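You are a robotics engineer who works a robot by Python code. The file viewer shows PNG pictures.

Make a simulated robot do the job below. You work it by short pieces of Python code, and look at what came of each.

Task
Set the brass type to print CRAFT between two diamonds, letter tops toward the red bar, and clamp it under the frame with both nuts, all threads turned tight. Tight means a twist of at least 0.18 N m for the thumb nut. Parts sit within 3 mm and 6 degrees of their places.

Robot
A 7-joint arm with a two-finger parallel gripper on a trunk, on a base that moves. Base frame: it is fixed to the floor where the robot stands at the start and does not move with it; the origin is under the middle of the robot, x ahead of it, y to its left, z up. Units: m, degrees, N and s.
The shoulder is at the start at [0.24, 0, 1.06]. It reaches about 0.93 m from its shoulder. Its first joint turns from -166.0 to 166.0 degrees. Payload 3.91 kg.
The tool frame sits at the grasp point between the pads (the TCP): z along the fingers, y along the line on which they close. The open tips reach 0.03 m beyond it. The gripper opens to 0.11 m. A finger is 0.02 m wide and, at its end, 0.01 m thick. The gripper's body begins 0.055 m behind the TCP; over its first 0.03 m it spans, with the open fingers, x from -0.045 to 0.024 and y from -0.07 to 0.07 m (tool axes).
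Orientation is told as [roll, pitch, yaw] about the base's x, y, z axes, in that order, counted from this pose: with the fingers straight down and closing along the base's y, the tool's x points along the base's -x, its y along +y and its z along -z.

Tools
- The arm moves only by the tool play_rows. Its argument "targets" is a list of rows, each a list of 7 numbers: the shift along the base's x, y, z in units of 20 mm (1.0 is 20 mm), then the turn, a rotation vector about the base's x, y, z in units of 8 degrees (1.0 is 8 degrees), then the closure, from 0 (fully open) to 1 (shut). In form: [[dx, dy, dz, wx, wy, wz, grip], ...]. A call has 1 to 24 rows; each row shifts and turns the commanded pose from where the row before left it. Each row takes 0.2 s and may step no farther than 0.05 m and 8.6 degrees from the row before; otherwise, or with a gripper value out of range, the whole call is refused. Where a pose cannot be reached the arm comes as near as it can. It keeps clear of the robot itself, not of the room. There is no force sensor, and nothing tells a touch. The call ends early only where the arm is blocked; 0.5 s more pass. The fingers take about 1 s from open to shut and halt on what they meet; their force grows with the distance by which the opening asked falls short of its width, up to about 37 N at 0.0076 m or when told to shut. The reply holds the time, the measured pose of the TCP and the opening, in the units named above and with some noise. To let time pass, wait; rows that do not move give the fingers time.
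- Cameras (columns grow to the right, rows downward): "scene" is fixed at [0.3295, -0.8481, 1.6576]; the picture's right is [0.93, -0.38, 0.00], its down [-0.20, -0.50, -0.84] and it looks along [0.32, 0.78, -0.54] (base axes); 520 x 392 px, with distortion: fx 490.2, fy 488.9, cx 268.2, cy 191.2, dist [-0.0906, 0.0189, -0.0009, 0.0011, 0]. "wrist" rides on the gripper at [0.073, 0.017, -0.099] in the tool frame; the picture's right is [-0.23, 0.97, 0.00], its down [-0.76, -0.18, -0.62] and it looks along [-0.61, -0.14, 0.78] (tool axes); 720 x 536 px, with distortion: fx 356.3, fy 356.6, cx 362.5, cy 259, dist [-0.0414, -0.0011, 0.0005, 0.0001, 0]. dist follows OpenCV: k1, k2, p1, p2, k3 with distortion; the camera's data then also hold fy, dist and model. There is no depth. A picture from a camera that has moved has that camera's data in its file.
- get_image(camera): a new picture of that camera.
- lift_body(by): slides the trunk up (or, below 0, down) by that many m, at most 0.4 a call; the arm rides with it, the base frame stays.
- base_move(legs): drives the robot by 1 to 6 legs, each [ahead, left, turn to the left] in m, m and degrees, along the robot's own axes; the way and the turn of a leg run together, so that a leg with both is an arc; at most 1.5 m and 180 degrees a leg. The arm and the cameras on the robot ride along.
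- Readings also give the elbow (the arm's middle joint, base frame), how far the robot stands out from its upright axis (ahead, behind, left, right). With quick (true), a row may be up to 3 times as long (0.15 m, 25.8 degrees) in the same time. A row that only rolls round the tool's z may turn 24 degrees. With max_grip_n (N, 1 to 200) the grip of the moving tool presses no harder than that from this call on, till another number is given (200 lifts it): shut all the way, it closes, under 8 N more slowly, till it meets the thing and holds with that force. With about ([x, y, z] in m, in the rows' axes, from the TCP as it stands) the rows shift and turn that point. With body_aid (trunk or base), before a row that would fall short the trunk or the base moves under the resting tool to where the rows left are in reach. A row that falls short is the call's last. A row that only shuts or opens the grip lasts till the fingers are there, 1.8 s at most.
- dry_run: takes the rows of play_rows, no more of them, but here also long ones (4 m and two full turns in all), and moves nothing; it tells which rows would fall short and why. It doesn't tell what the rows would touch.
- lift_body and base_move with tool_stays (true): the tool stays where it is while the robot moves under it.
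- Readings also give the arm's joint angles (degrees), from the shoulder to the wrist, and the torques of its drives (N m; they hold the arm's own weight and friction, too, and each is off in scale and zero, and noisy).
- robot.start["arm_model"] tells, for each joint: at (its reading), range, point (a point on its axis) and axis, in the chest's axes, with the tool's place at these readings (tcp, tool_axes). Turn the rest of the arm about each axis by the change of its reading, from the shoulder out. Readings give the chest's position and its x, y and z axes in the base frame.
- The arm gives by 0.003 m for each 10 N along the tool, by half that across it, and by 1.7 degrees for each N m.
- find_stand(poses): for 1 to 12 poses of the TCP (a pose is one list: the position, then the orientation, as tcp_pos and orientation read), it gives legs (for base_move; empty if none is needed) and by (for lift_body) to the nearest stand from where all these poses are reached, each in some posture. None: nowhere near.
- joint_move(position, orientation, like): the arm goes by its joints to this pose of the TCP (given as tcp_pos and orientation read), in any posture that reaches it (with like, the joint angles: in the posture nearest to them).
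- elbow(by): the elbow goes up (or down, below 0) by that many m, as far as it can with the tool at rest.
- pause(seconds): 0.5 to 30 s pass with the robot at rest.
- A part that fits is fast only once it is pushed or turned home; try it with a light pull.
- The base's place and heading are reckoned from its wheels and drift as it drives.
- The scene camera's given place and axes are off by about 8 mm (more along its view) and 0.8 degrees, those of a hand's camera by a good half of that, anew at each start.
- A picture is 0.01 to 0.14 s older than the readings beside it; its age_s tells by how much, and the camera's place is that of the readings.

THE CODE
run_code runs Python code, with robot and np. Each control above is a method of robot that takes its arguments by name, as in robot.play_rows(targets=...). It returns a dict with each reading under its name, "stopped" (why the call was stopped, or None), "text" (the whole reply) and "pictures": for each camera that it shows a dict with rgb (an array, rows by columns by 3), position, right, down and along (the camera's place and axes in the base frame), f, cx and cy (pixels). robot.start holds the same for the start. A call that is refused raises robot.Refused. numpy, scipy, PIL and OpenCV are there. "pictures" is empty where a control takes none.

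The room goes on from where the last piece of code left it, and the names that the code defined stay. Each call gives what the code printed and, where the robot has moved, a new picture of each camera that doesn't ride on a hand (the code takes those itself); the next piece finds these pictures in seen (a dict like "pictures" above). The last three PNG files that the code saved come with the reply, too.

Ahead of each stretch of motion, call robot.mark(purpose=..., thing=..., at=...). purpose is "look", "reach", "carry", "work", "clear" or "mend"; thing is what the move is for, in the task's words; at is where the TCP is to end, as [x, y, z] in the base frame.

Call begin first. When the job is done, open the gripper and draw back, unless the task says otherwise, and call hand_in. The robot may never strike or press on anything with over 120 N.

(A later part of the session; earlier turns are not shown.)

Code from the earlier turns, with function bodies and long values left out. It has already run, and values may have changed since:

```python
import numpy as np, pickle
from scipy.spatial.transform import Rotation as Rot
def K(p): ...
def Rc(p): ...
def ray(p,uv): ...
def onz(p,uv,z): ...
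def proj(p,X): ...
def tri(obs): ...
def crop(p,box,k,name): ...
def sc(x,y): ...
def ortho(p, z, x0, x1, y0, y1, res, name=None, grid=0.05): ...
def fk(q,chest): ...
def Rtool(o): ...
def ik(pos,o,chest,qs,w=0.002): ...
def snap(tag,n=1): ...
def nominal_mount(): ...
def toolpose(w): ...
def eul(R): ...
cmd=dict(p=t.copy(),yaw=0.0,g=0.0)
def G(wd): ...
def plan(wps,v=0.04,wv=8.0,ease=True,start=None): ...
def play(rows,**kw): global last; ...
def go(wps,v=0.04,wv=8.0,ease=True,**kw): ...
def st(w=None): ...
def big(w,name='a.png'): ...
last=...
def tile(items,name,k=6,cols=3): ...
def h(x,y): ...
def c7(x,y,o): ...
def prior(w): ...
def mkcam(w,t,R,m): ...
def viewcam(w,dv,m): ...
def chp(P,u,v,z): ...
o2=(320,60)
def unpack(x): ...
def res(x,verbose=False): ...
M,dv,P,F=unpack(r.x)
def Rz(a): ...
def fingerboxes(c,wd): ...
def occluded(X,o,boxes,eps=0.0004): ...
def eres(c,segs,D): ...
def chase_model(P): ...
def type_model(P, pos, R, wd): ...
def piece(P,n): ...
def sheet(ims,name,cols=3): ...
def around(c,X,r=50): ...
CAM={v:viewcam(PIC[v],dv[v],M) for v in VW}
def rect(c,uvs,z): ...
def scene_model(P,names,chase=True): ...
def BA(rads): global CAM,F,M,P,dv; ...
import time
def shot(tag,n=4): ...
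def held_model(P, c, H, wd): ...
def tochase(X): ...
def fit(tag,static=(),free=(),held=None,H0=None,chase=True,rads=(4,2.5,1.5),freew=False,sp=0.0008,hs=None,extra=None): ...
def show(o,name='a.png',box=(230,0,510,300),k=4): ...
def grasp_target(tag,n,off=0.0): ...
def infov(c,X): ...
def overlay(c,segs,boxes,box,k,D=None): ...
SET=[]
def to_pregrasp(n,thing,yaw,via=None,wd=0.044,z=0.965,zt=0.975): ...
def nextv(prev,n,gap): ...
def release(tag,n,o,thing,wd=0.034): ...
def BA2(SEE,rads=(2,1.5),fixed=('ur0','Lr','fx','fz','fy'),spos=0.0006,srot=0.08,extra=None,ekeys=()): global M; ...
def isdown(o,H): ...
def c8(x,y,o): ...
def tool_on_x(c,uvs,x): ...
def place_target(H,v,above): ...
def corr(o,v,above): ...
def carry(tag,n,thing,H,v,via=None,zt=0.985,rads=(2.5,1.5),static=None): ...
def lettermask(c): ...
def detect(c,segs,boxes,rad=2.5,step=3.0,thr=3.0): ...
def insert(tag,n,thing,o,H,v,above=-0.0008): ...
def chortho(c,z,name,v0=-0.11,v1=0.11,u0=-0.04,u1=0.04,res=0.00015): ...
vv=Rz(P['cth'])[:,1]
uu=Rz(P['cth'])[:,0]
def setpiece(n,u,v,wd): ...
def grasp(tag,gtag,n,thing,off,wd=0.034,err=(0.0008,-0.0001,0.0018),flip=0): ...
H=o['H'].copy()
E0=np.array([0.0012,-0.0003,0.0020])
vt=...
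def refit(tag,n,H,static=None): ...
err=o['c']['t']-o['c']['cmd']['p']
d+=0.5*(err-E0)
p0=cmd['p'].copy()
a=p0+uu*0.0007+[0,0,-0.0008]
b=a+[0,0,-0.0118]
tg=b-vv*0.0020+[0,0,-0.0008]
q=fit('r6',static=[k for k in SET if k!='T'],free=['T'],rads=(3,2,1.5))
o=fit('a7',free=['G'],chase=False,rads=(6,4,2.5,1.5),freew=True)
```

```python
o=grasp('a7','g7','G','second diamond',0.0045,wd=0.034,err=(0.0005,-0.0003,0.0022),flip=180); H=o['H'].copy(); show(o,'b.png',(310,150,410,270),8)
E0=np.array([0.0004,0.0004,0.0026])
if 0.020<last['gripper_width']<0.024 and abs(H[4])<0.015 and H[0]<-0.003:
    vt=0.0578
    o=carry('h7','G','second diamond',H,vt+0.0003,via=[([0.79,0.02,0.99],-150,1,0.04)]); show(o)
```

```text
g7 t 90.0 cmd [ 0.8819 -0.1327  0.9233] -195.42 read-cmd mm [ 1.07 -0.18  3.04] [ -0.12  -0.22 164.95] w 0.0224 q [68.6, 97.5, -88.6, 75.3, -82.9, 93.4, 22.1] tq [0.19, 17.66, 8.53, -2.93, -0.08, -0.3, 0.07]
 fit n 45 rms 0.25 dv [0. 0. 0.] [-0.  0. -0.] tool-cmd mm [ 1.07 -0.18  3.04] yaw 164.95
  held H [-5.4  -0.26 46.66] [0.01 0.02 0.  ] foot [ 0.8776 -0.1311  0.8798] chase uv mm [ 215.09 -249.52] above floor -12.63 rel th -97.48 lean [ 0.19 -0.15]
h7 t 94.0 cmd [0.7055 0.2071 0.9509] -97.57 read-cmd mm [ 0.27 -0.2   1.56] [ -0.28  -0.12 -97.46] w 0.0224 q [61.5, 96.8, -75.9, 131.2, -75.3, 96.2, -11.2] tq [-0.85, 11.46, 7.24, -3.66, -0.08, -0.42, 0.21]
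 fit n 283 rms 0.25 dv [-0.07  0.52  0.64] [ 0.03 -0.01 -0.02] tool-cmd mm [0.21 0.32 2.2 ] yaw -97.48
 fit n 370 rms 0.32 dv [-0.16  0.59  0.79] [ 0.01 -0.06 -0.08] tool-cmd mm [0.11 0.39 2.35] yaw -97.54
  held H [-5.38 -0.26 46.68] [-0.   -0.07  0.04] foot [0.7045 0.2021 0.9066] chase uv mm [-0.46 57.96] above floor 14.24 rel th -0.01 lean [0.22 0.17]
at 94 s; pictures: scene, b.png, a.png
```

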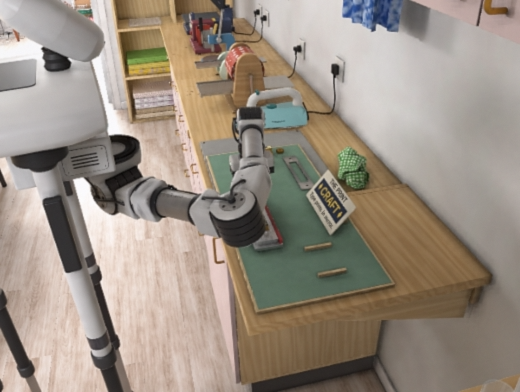

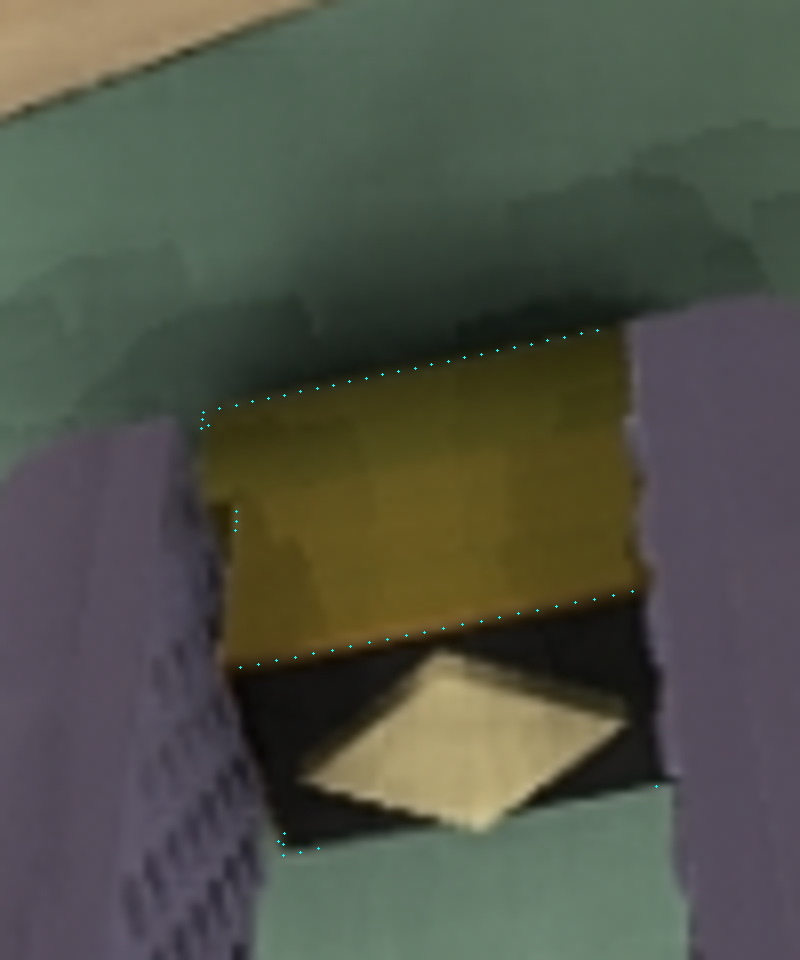

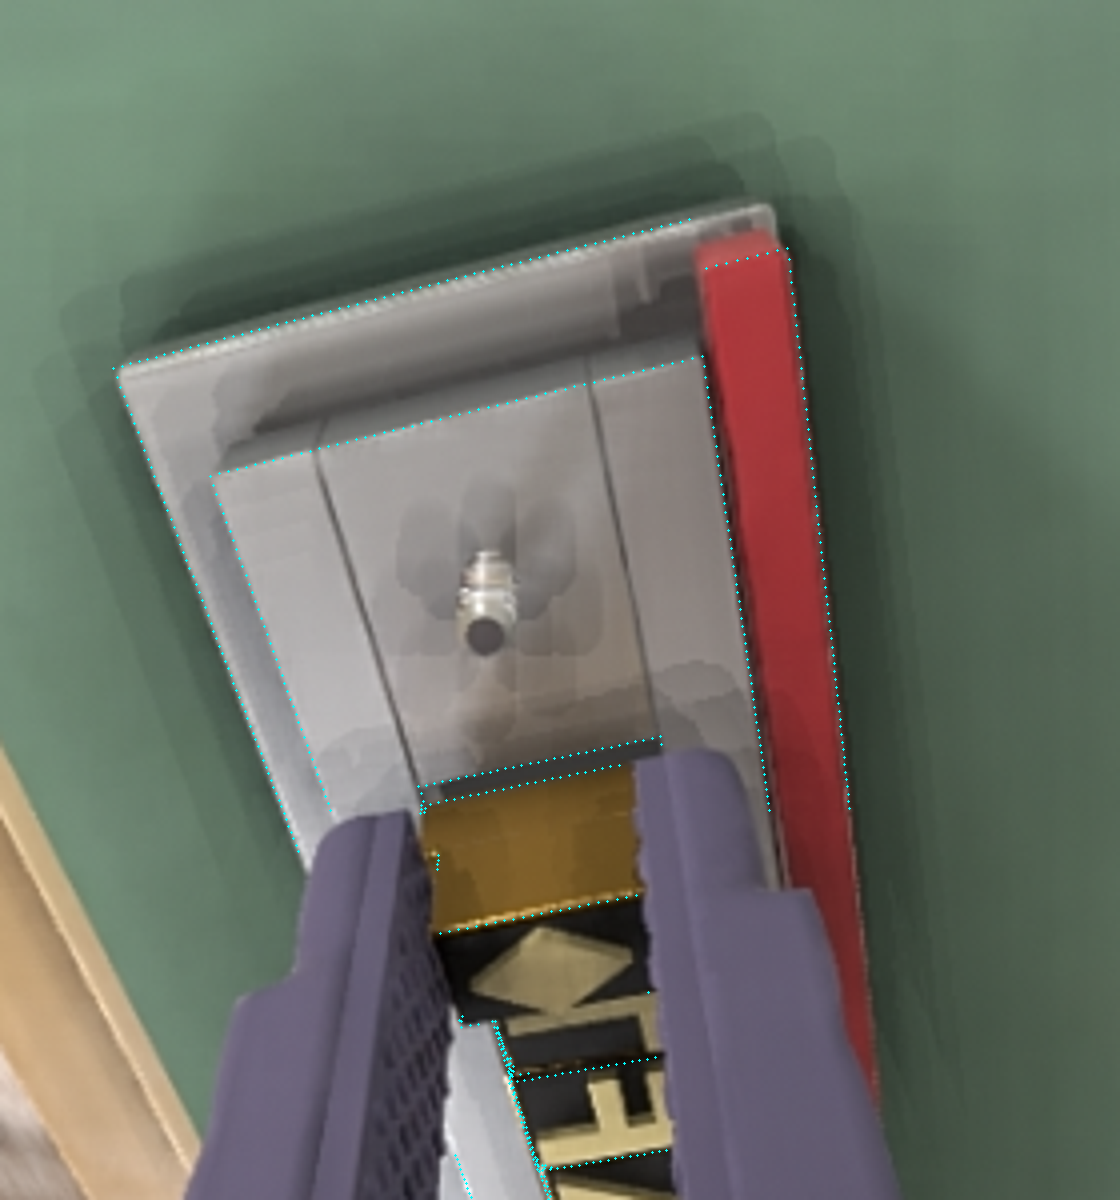

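```python
p0=cmd['p'].copy(); a=p0+uu*0.0002-vv*0.0006+[0,0,-0.0012]; tg=a+[0,0,-0.0140]
robot.mark(purpose='carry',thing='second diamond',at=tg.tolist())
go([(a,cmd['yaw'],1,0.0012),(a+[0,0,-0.004],cmd['yaw'],1,0.002),(tg,cmd['yaw'],1,0.004)],ease=False)
w=shot('p7'); fit('p7',rads=(6,4),extra=lambda Pp:([],sum([piece(Pp,k)[1] for k in SET],[])+type_model(Pp,*held_model(Pp,CAM['p7'],H,0),Pp['Gw'])[1]))
o=fit('p7',held='G',H0=H,rads=(3,2,1.5),hs=[0.0005,0.0003,0.001,0.003,0.01,0.005]); show(o)
```

```text
p7 t 95.5 cmd [0.7056 0.2065 0.9357] -97.57 read-cmd mm [0.36 0.47 1.69] [ -0.29  -0.19 -97.46] w 0.0224 q [61.6, 95.8, -78.1, 131.8, -77.4, 95.2, -11.1] tq [-0.83, 11.68, 7.34, -3.97, -0.09, -0.47, 0.12]
 fit n 267 rms 0.27 dv [-0.15  0.2   0.65] [ 0.03 -0.02 -0.08] tool-cmd mm [0.21 0.67 2.34] yaw -97.53
 fit n 289 rms 0.24 dv [-0.12  0.2   0.62] [ 0.04 -0.02 -0.03] tool-cmd mm [0.24 0.66 2.31] yaw -97.49
  held H [-5.38 -0.26 46.73] [ 0.02  0.03 -0.05] foot [0.7047 0.2018 0.8913] chase uv mm [-0.21 57.64] above floor -1.04 rel th 0.13 lean [0.29 0.12]
at 96 s; pictures: scene, a.png
```

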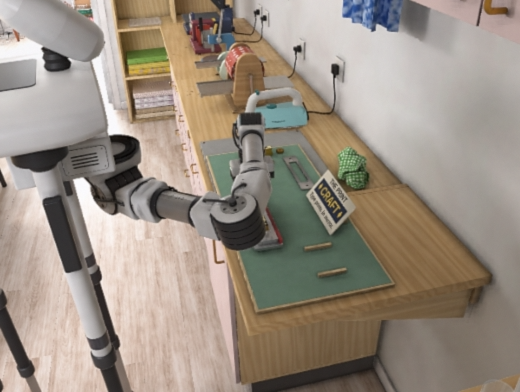

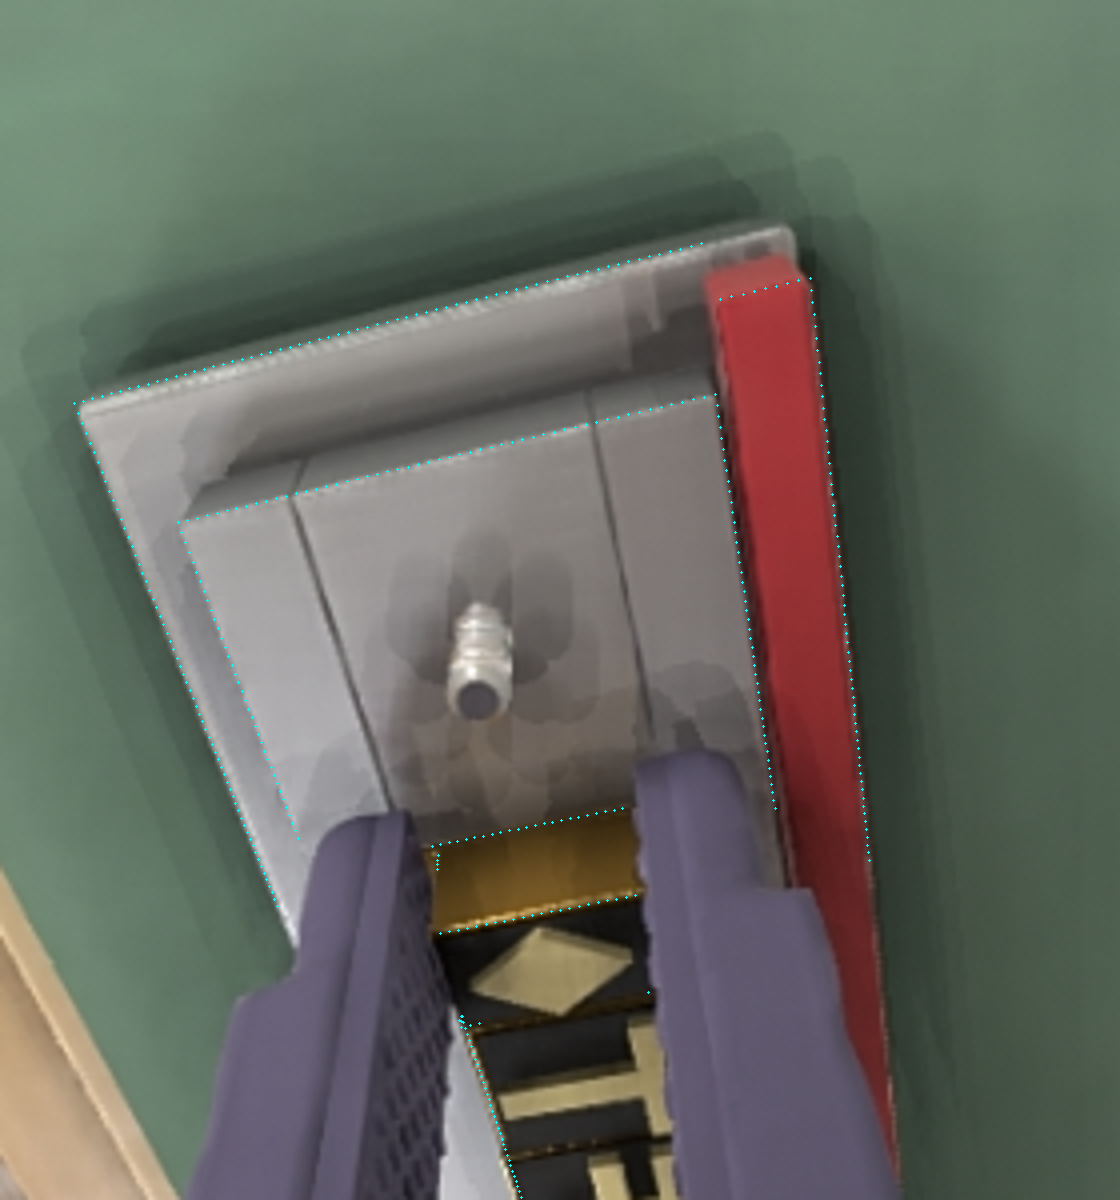

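```python
robot.mark(purpose='clear',thing='second diamond',at=cmd['p'].tolist())
play([[0,0,0,0,0,0,G(0.034)]])
setpiece('G',0.0,0.0576,0.0123)
w=shot('r7'); q=fit('r7',static=SET,rads=(3,2,1.5)); show(q,'c.png')
fit('a4',static=[],rads=(3,2,1.5))
for n,ob in dict(holeL=[('w1',h(661,623)),('a4',h(81,708))],holeR=[('a4',h(157,438)),('a6',h(449,572)),('w2',h(1163,516))],cLn=[('w1',h(684,598)),('a4',h(127,743))],cLf=[('w1',h(692,645)),('a4',h(27,706))],
   nut1=[('w1',h(620,548)),('a3',h(123,326))]).items():
    print(n,tri([(CAM[v],uv) for v,uv in ob]))
def c4(x,y): return np.array([230+x/4-0.5,y/4-0.5])
print('studL',tri([(CAM['p7'],c4(478,699)),(CAM['h7'],c4(484,636)),(CAM['h6'],c4(453,443)),(CAM['p6'],c4(420,485)),(CAM['h5'],c4(637,1192)),(CAM['w2'],c7(570,697,o2))]))
tile([(CAM['a4'],(0,170,140,385)),(CAM['w1'],(260,250,400,335))],'a.png',k=6,cols=2)
tile([(CAM['a3'],(20,120,120,200)),(CAM['a6'],(160,250,280,375)),(CAM['w2'],(560,200,680,290))],'b.png',k=6,cols=2)
```

```text
r7 t 96.3 cmd [0.7056 0.2065 0.9357] -97.57 read-cmd mm [0.58 0.54 1.6 ] [ -0.24  -0.2  -97.46] w 0.0334 q [61.6, 95.8, -78.1, 131.8, -77.5, 95.2, -11.1] tq [-0.3, 11.7, 7.39, -3.69, -0.04, -0.33, 0.18]
 fit n 542 rms 0.42 dv [-0.39  0.48  1.35] [ 0.01 -0.56  0.17] tool-cmd mm [0.19 1.02 2.95] yaw -97.30
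 fit n 282 rms 0.28 dv [0.11 0.06 0.03] [-0.19  0.    0.02] tool-cmd mm [ 0.69 -0.39  1.74] yaw 133.38
holeL (array([0.9247, 0.4392, 0.8839]), [array([-0.1, -0.3]), array([-0.6,  0.2])])
holeR (array([0.9021, 0.2666, 0.8831]), [array([-0.3,  1. ]), array([-2.2,  0.8]), array([-2.3, -0.8])])
cLn (array([0.9059, 0.4597, 0.8833]), [array([-0.2, -0.6]), array([-1.1,  0.4])])
cLf (array([0.9487, 0.4536, 0.8838]), [array([-0.3, -1.1]), array([-2.1,  0.7])])
nut1 (array([0.8536, 0.4355, 0.8889]), [array([0.2, 0.2]), array([0.8, 0.2])])
studL (array([0.7088, 0.2317, 0.9184]), [array([ 0.3, -0.2]), array([ 0.8, -0.4]), array([0.7, 0.4]), array([-0.2, -0. ]), array([-0.2,  0.9]), array([-1.2, -0.9])])
at 96 s; pictures: scene, c.png, a.png, b.png
```

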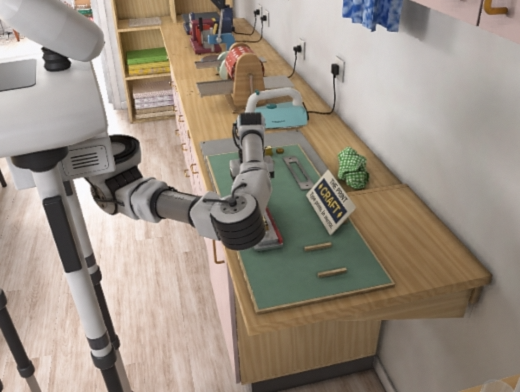

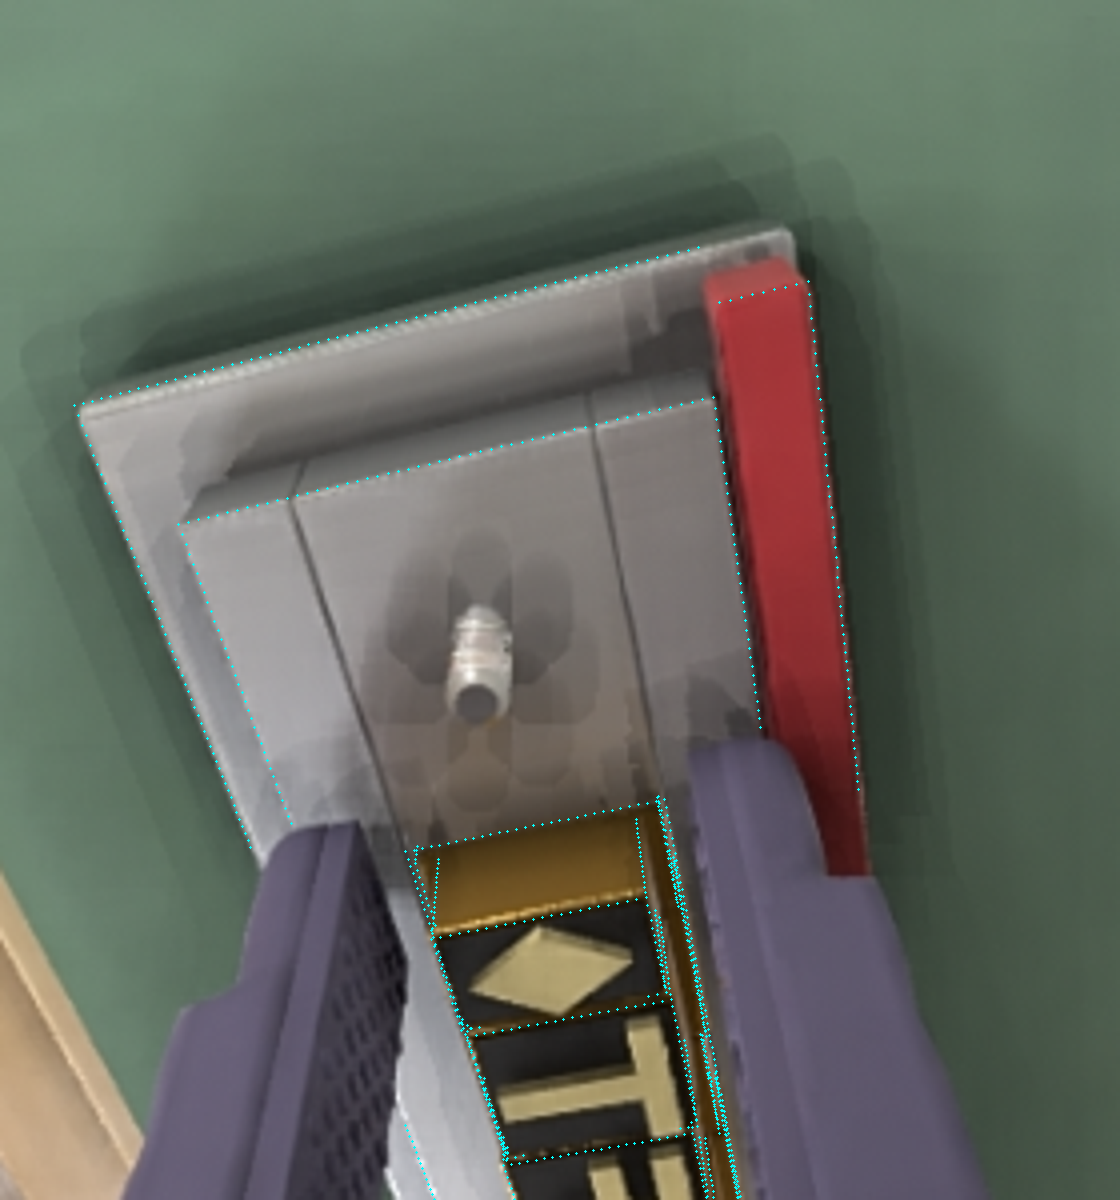

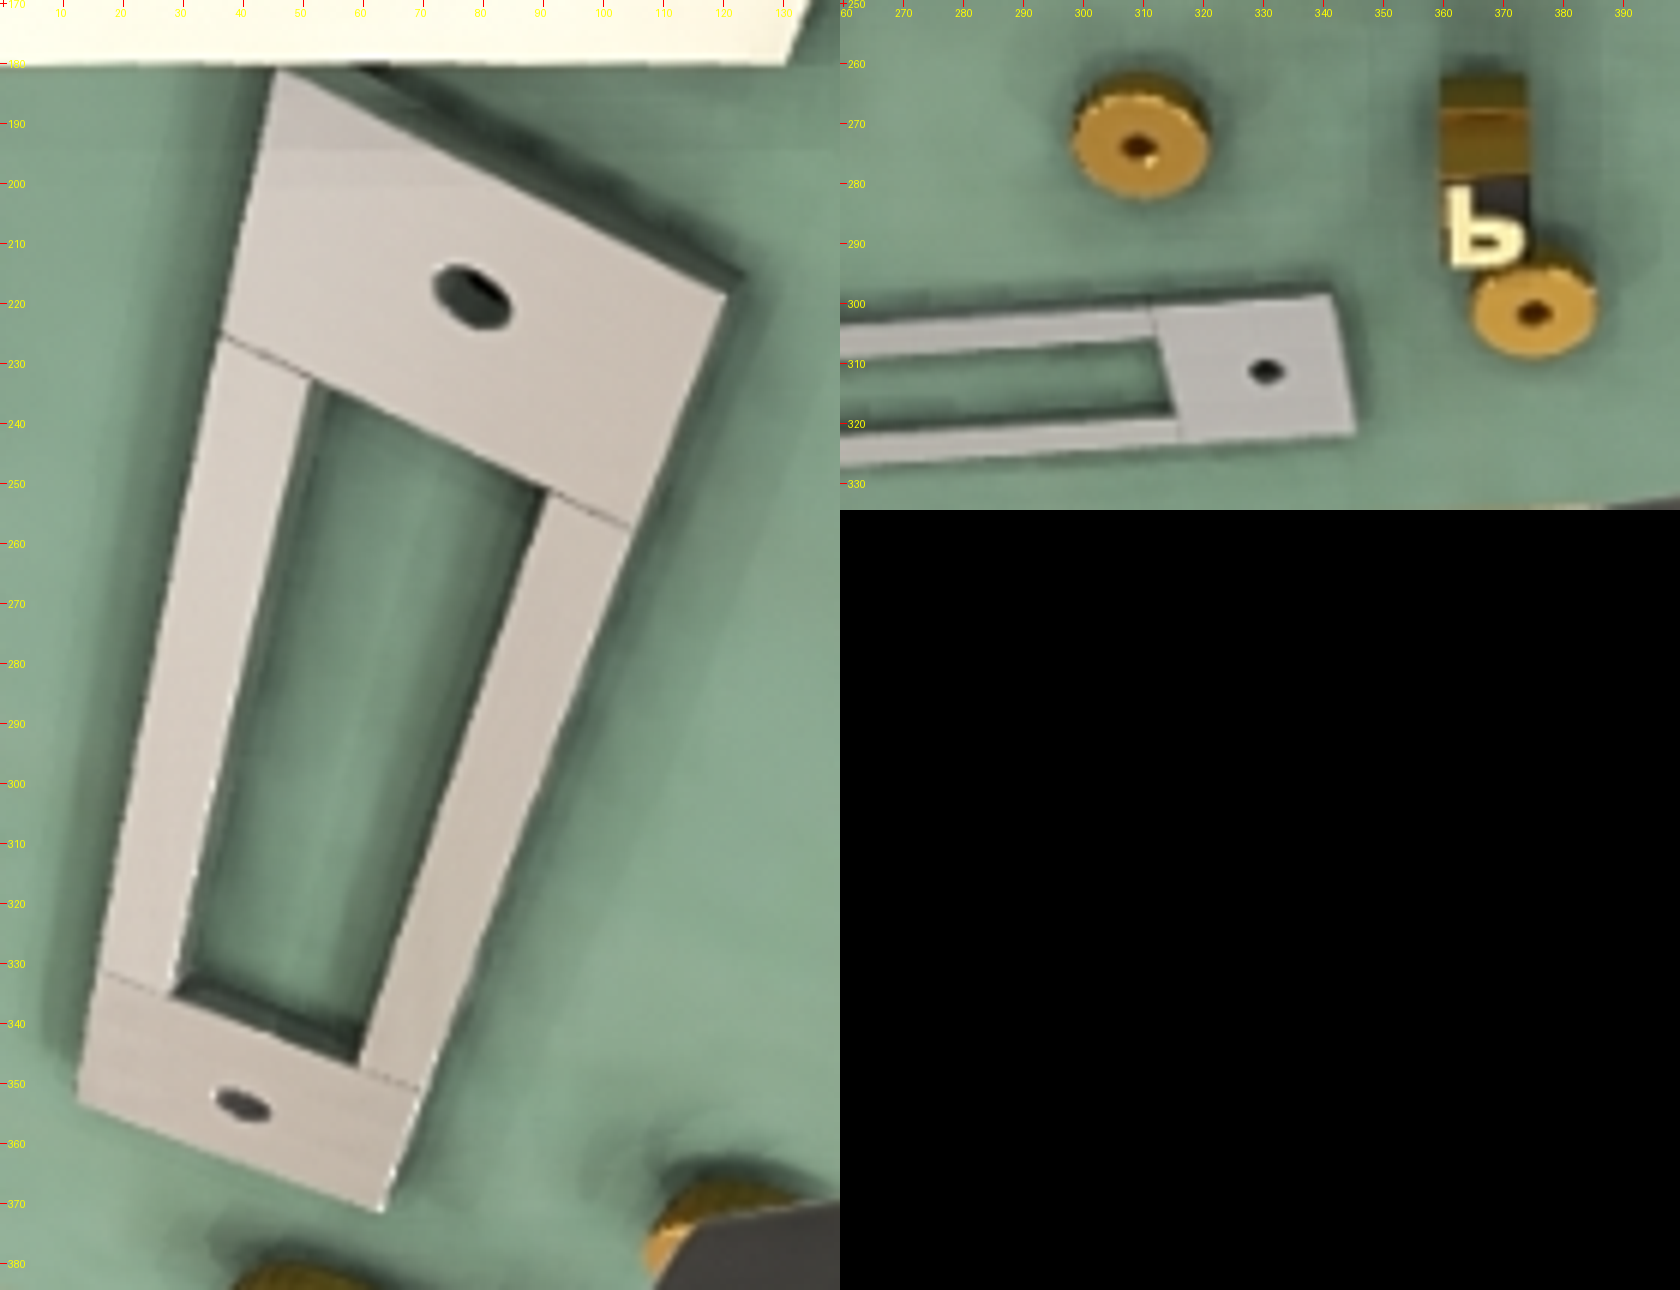

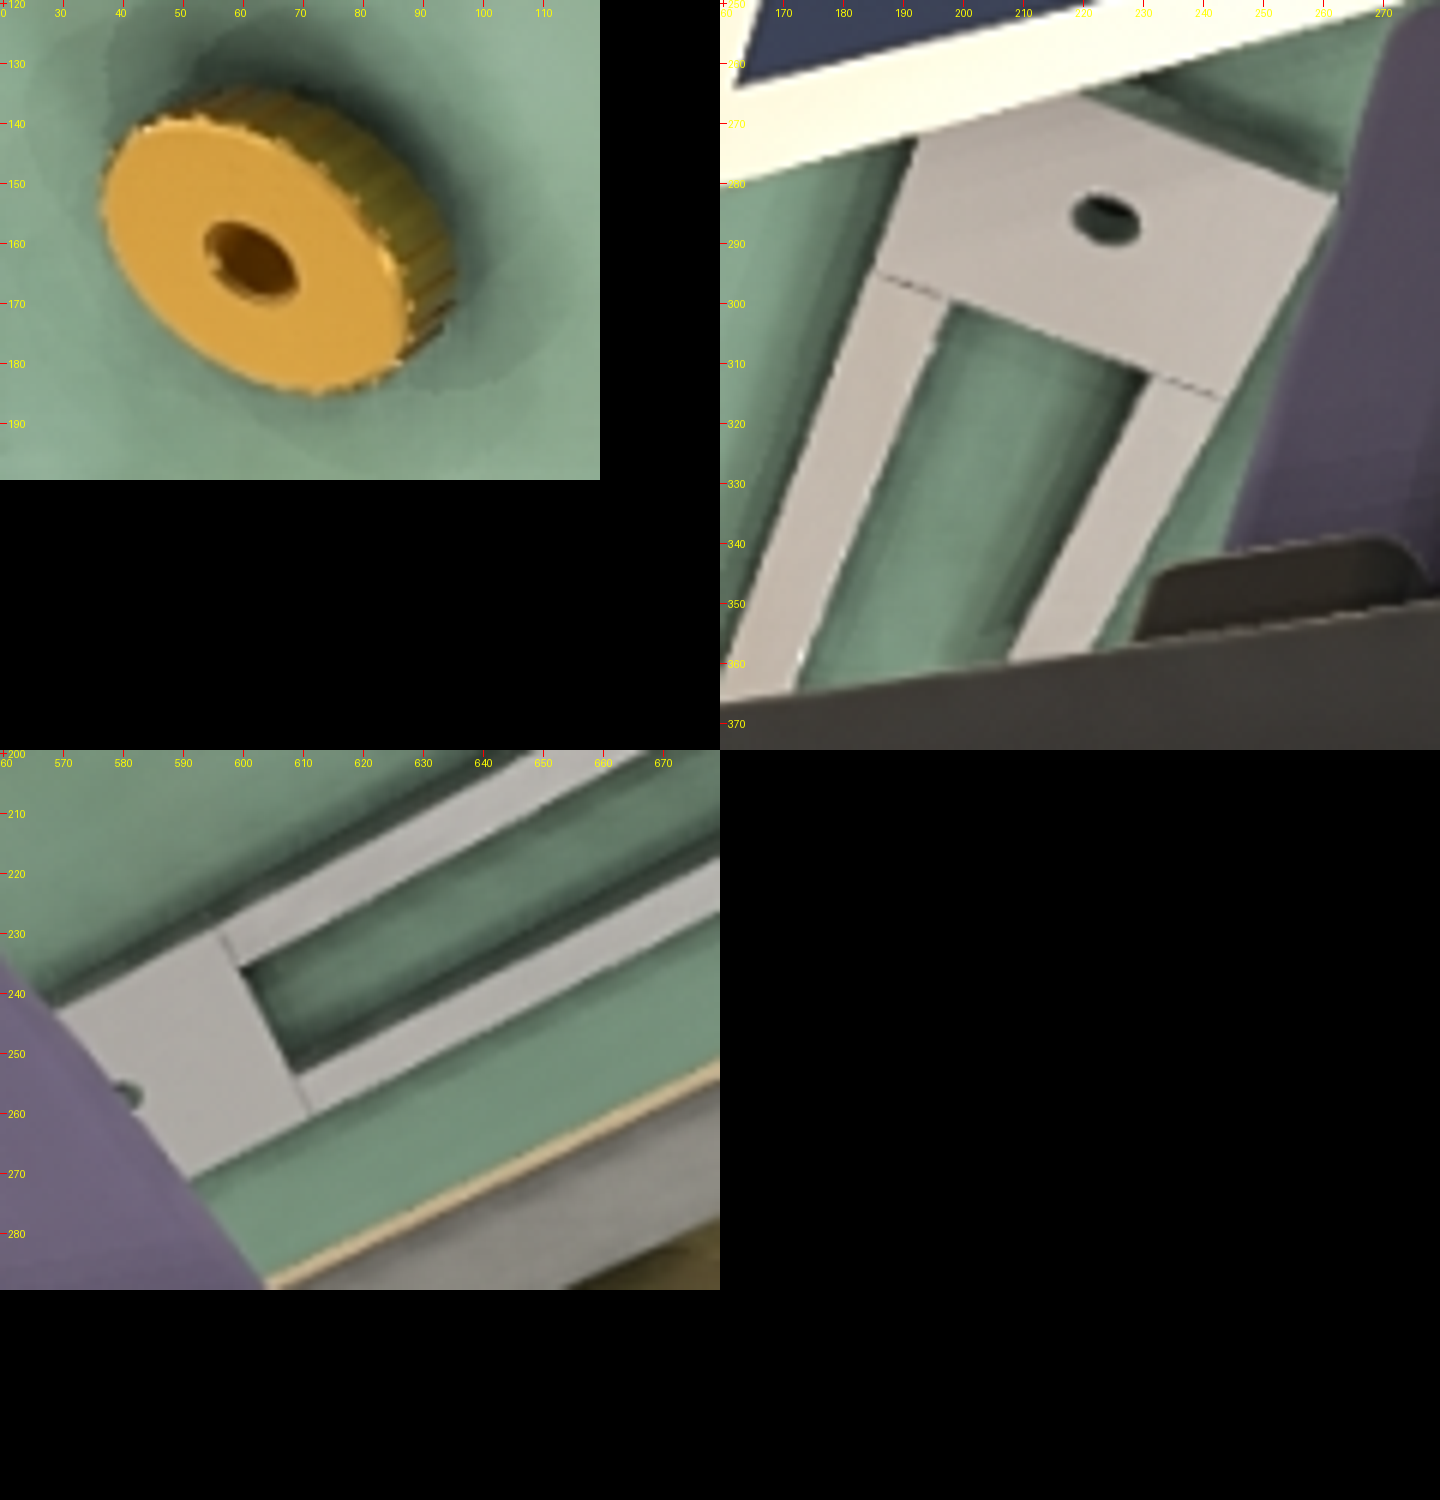

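```python
P.update(Kx=0.9134,Ky=0.3529,Kt=np.radians(-7.46),KW=0.0215,KL=0.105,Kw=0.012,Kl=0.066,Kz=0.8836,KT=0.004)
def frame_model(P,pos,R):
    # pos: middle of the top face; local x across, y along
    f=lambda x,y,z=0:pos+R@np.array([x,y,z]); W,L,w_,l,T=P['KW'],P['KL'],P['Kw'],P['Kl'],P['KT']; S=[];B=[]
    for s in(1,-1):
        S+=[(f(s*W,-L),f(s*W,L)),(f(-W,s*L),f(W,s*L)),(f(s*w_,-l),f(s*w_,l)),(f(-w_,s*l),f(w_,s*l))]
        B+=[(f(s*(W+w_)/2,0,-T/2),R,np.array([(W-w_)/2+0.0003,L,T/2])),(f(0,s*(L+l)/2,-T/2),R,np.array([W,(L-l)/2+0.0003,T/2]))]
    return S,B
def frame_mat(Pp,v=None): return frame_model(Pp,np.array([Pp['Kx'],Pp['Ky'],Pp['Kz']]),Rz(Pp['Kt']))
vK=Rz(P['Kt'])[:,1]; yaw=np.degrees(P['Kt'])-90
tg=np.array([P['Kx'],P['Ky'],0.945])+vK*0.013
p0=cmd['p'].copy()
robot.mark(purpose='reach',thing='frame',at=tg.tolist())
go([(p0+[0,0,0.02],cmd['yaw'],cmd['g'],0.02),([p0[0]+0.012,p0[1]+0.01,0.975],cmd['yaw'],G(0.045),0.03),([0.885,0.345,0.972],yaw,G(0.056),0.04),(tg,yaw,G(0.056),0.025)])
w=shot('a8'); big(w,'a.png')
overlay(CAM['a8'],*frame_mat(P),(200,0,560,340),3).save('b.png')
```

```text
a8 t 98.8 cmd [0.9151 0.3658 0.945 ] -97.46 read-cmd mm [-0.65  0.14  0.  ] [ -0.04  -0.16 -97.52] w 0.0559 q [22.2, 98.8, -86.9, 81.0, -81.8, 94.6, -23.1] tq [0.04, 16.74, 8.47, -2.98, -0.11, -0.41, 0.21]
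at 99 s; pictures: scene, a.png, b.png
```

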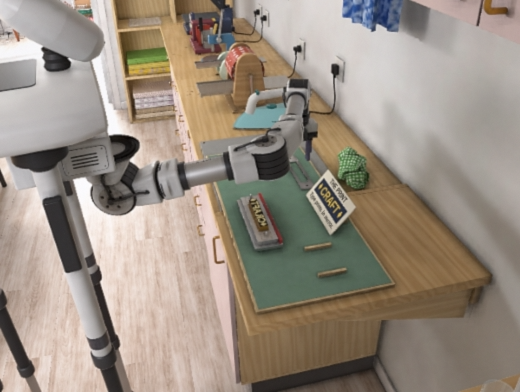

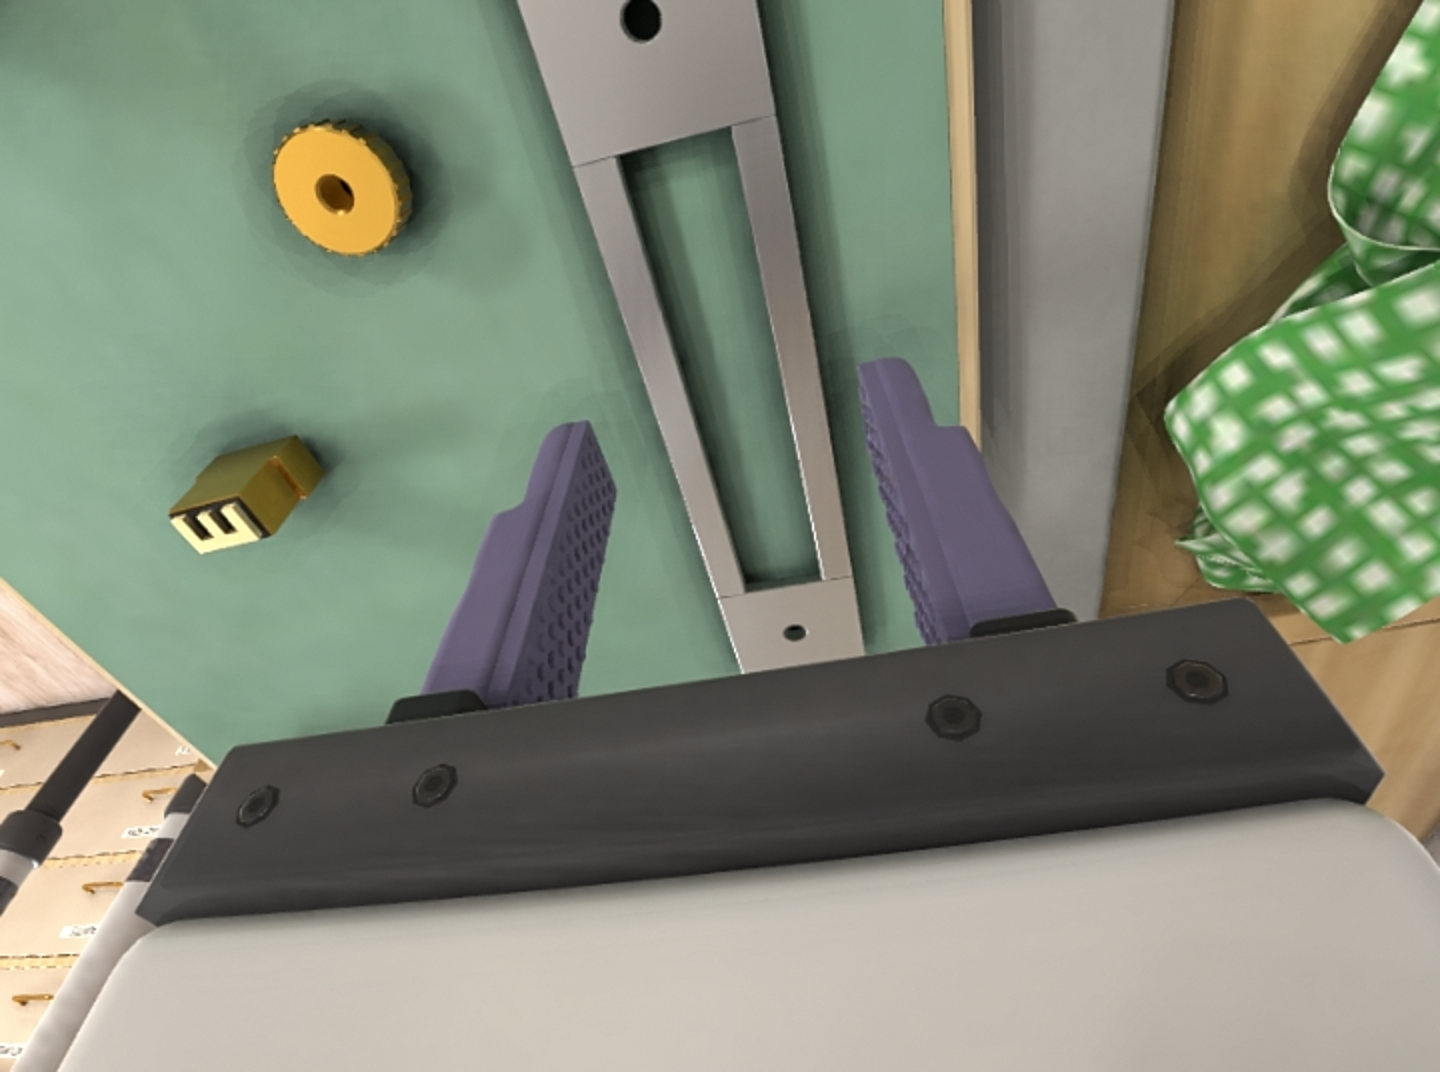

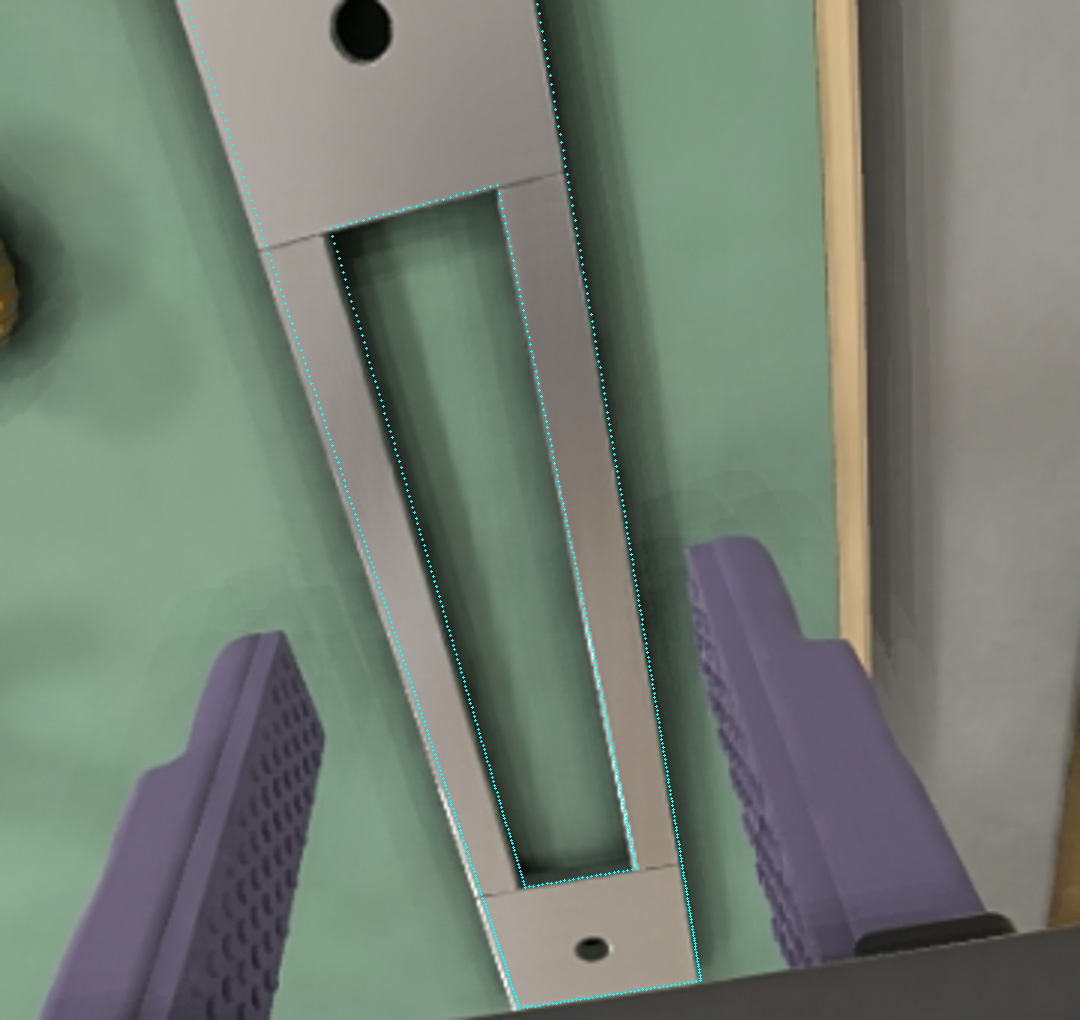

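```python
for n,(x,y,t,wd) in dict(A0=(0.7643,0.1464,-136.5,0.0244),R0=(0.7785,0.2916,-102,0.0212),T0=(0.8476,0.1499,-144.3,0.0184),F0=(0.8834,-0.0070,116,0.0152),G0=(0.8776,-0.1328,74.8,0.0122)).items():
    P[n+'x']=x;P[n+'y']=y;P[n+'t']=np.radians(t);P[n+'w']=wd
SEE={'w1':['A0','R0','T0'],'w2':['A0','R0','E','T0'],'w3':['A0','T0','C0'],'w4':['C0'],'w5':['D0'],'a2':['C0'],'a3':['R0','A0','E'],'a4':['A0','T0'],'a5':['F0','G0','T0'],'a6':['T0'],'a7':['G0'],'a8':['E'],
     'h1b':['A0'],'h4':[],'h5':[],'p5b':[],'h6c':[],'h7':[],'p7':[]}
ROWEND={'h1b':None,'a3':-0.030,'a4':-0.008,'h4':-0.008,'a5':0.017,'h5':0.017,'p5b':0.017,'a6':0.031,'h6c':0.031,'h7':0.051,'p7':0.051,'a7':0.051,'a8':0.064}
HELDW={'h1b':(0.0006,0.0122),'h4':(0,0.0244),'h5':(0.005,0.0153),'p5b':(0.005,0.0153),'h6c':(-0.0025,0.0184),'h7':(-0.0054,0.0122),'p7':(-0.0054,0.0122)}
def rowbox(Pp,v1): return (chp(Pp,0,(v1-0.065)/2,0.907),Rz(Pp['cth']),np.array([0.0122,(v1+0.065)/2+0.001,0.016]))
def rowfoot(Pp,v1): return (chp(Pp,0,(v1-0.065)/2,0.899),Rz(Pp['cth']),np.array([0.0165,(v1+0.065)/2+0.002,0.007]))
cardR=Rz(np.radians(-7.3))@Rot.from_euler('y',38,degrees=True).as_matrix()
CARD=(np.array([0.8965,0.118,0.919]),cardR,np.array([0.004,0.104,0.053]))
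def ex(Pp,v):
    S=[];B=[CARD]
    if v in('w1','w2','a4','a6','a8','a3'): s,b=frame_mat(Pp);S+=s;B+=b
    if ROWEND.get(v) is not None: B+=[rowbox(Pp,ROWEND[v]),rowfoot(Pp,ROWEND[v])]
    if v in HELDW:
        c=CAM[v]; B.append((c['t']+c['R']@np.array([HELDW[v][0],0,0.031]),c['R'],np.array([HELDW[v][1]/2+0.002,0.0155,0.018])))
    return S,B
Pold=dict(P); Mold=M.copy(); UV={n:tochase([P[n+'x'],P[n+'y'],0]) for n in SET}
for v in SEE:
    if v in('a4','a5','a6','a7','a8'): dv[v]=np.zeros(6)
t0=time.time(); BA2(SEE,rads=(4,2.5,1.5),extra=ex,ekeys=('Kx','Ky','Kt','KW','KL','Kw','Kl','Kz'),srot=0.06); print(time.time()-t0)
overlay(CAM['a8'],*frame_mat(P),(200,0,560,340),3).save('b.png')
```

```text
mount [ 6.6178  0.4704 -3.1091] [ 0.0088 -0.0847 -0.0984] sd [0.1978 0.1299 0.5719] [0.0316 0.0438 0.0486]
w1 [0.12 0.07 0.82] [-0.04  0.02  0.07] 437 0.24 tool-cmd [ 0.24 -0.3   1.57]
w2 [-0.32 -0.19 -0.76] [ 0.    0.04 -0.  ] 742 0.25 tool-cmd [-0.16  0.68  1.28]
w3 [-0.12  0.3  -0.26] [ 0.   -0.03  0.02] 548 0.26 tool-cmd [1.25 0.33 1.62]
w4 [ 0.09 -0.38  0.07] [-0.02  0.   -0.01] 119 0.48 tool-cmd [-0.36 -0.01 -0.45]
w5 [-0.16  0.02 -0.05] [-0.   -0.02 -0.01] 245 0.33 tool-cmd [ 0.46 -0.2   0.52]
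a2 [ 0.13 -0.28 -0.16] [-0.02 -0.    0.01] 102 0.41 tool-cmd [-0.8  -0.3   1.99]
a3 [0.36 0.02 0.27] [ 0.01 -0.01 -0.01] 577 0.37 tool-cmd [ 0.78 -0.56 -0.69]
a4 [-0.22 -0.28  0.41] [-0.06  0.04 -0.03] 676 0.27 tool-cmd [ 0.36 -0.72  2.12]
a5 [ 0.24  0.27 -0.63] [-0.01  0.05 -0.04] 399 0.34 tool-cmd [ 1.33 -0.32  4.07]
a6 [ 0.57  0.39 -0.13] [ 0.01 -0.04 -0.  ] 260 0.27 tool-cmd [1.13 0.1  3.48]
a7 [ 0.5  -0.49 -0.31] [0.   0.01 0.01] 85 0.42 tool-cmd [-0.11 -2.28  2.65]
a8 [ 0.85 -0.25  0.97] [-0.03 -0.02  0.  ] 264 0.19 tool-cmd [ 0.2  -0.11  0.97]
h1b [-0.51 -0.26  0.32] [ 0.03 -0.03  0.02] 316 0.3 tool-cmd [ 0.18 -0.2   2.56]
h4 [-0.16  0.73 -0.35] [ 0.    0.   -0.01] 256 0.12 tool-cmd [1.08 0.04 2.94]
h5 [-0.7  -0.03 -0.37] [ 0.01 -0.01  0.01] 194 0.2 tool-cmd [ 1.2  -0.52  3.04]
p5b [ 0.3   0.04 -0.2 ] [-0. -0. -0.] 190 0.14 tool-cmd [0.77 0.27 2.25]
h6c [-0.23  0.07 -0.33] [-0.  0.  0.] 279 0.16 tool-cmd [-0.58  0.58  3.1 ]
h7 [-0.21  0.38  0.68] [0.02 0.   0.02] 241 0.12 tool-cmd [0.07 0.18 2.24]
p7 [-0.29  0.05  0.74] [ 0.02 -0.   -0.01] 235 0.16 tool-cmd [0.07 0.51 2.43]
cx 0.6972(0.2), cy 0.1447(0.2), cth -7.5883(0.9), zb 0.9041(0.6), Lb 0.1052(0.1), Wb 0.0259(0.0), Ls 0.0650(0.1), Ws 0.0146(0.0), zf 0.8932(0.6), zr 0.9055(0.6), ur1 0.0352(0.0), zp 0.8910(0.6), Lp 0.1152(0.1), Wp 0.0359(0.1), zm 0.8800(0.6), D1 0.0112(0.0), D2 0.0139(0.0), hs 0.0123(0.1), ht 0.0276(0.1), fx 0.0094(0.1), fz 0.0300(0.5), fy 0.0007(0.1), A0x 0.7642(0.2), A0y 0.1463(0.2), A0t -136.6152(2.8), A0w 0.0246(0.1), C0x 0.7174(0.3), C0y -0.0734(0.3), C0t 45.2403(4.4), C0w 0.0197(0.1), D0x 0.6532(0.2), D0y -0.0182(0.2), D0t 21.2614(9.5), D0w 0.0123(0.2), Ex 0.7795(0.3), Ey 0.3813(0.2), Et -5.4521(4.9), Ew 0.0138(0.1), F0x 0.8836(0.3), F0y -0.0069(0.3), F0t 116.0032(8.6), F0w 0.0153(0.2), G0x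 0.8781(0.4), G0y -0.1331(0.4), G0t 74.9906(6.0), G0w 0.0123(0.1), R0x 0.7778(0.2), R0y 0.2919(0.2), R0t -101.7368(5.1), R0w 0.0215(0.1), T0x 0.8481(0.2), T0y 0.1502(0.2), T0t -144.0718(3.6), T0w 0.0183(0.1), Kx 0.9132(0.3), Ky 0.3524(0.3), Kt -7.6161(1.3), KW 0.0220(0.1), KL 0.1051(0.2), Kw 0.0124(0.1), Kl 0.0661(0.1), Kz 0.8848(0.6)
18.408685207366943
at 99 s; pictures: b.png
```

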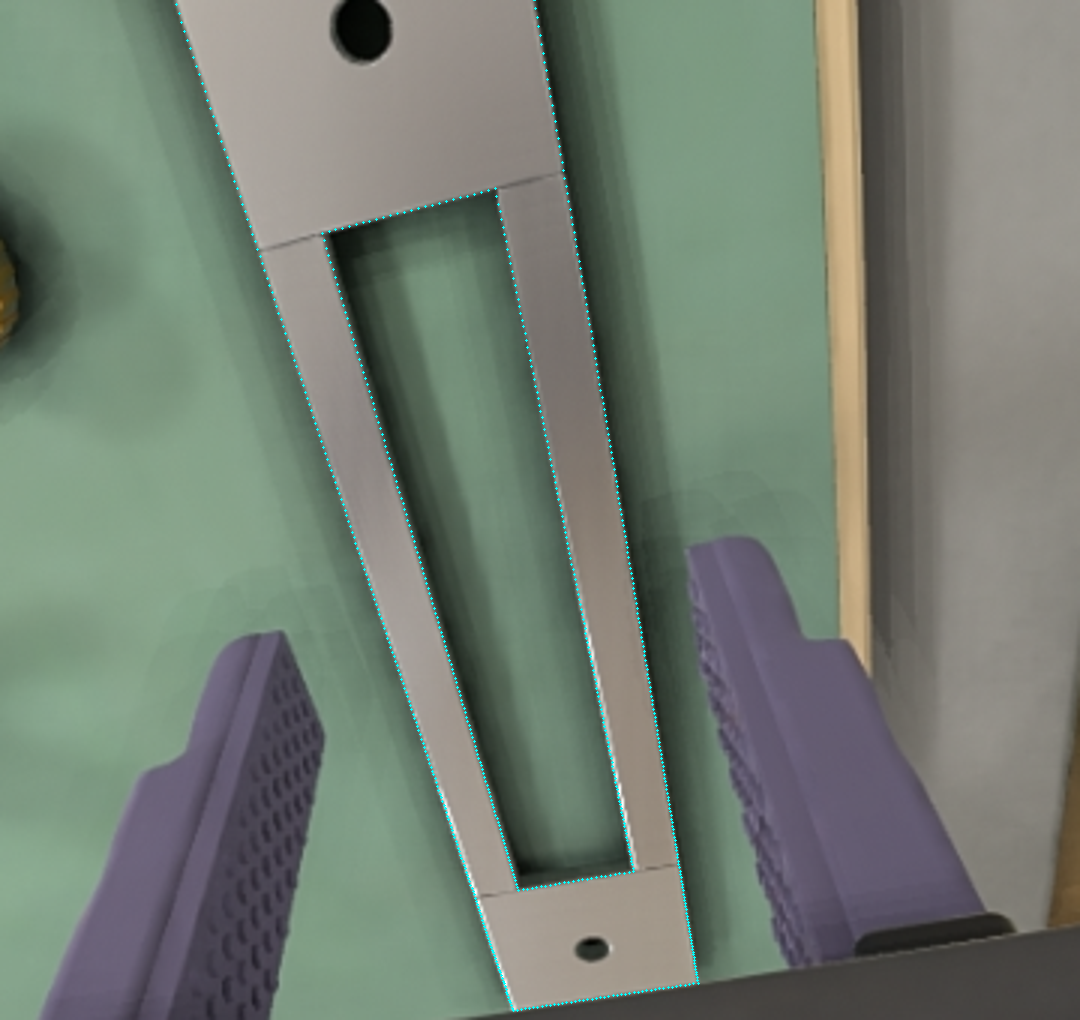

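```python
for n in SET:
    X=chp(P,UV[n][0],UV[n][1],0); P[n+'x'],P[n+'y']=X[:2]; P[n+'t']=P['cth']; P[n+'z']=P['zf']-0.0006
P['KT']=0.005; YS=np.degrees(P['cth'])-90; uu=Rz(P['cth'])[:,0]; vv=Rz(P['cth'])[:,1]
vK=Rz(P['Kt'])[:,1]; yaw=np.degrees(P['Kt'])-90
tg=np.array([P['Kx'],P['Ky'],P['zm']+0.0308])+vK*0.015-np.array([0.0004,-0.0001,0.0016])
robot.mark(purpose='reach',thing='frame',at=tg.tolist())
go([(tg+[0,0,0.012],yaw,G(0.054),0.012),(tg,yaw,G(0.054),0.006)])
w=shot('a8b'); o=fit('a8b',chase=False,static=['E'],extra=frame_mat,rads=(6,4,2.5,1.5),sp=0.0015); show(o,'a.png',(160,0,560,340),3)
print('tip above mat mm',(o['c']['t'][2]-0.03-P['zm'])*1000,'frame in tool',((np.array([P['Kx'],P['Ky'],P['Kz']])-o['c']['t'])@o['c']['R']*1000).round(2))
```

```text
a8b t 100.3 cmd [0.9148 0.3674 0.9092] -97.62 read-cmd mm [0.38 0.8  0.63] [  0.04  -0.24 -97.47] w 0.0553 q [22.1, 96.3, -89.2, 81.9, -84.0, 91.9, -22.6] tq [-0.46, 16.89, 9.09, -2.17, -0.02, -0.34, 0.24]
 fit n 275 rms 0.21 dv [ 0.49 -0.33  0.65] [ 0.   -0.02 -0.  ] tool-cmd mm [0.87 0.48 1.29] yaw -97.47
tip above mat mm 0.485939207741537 frame in tool [-15.53  -0.46  25.8 ]
at 100 s; pictures: scene, a.png
```

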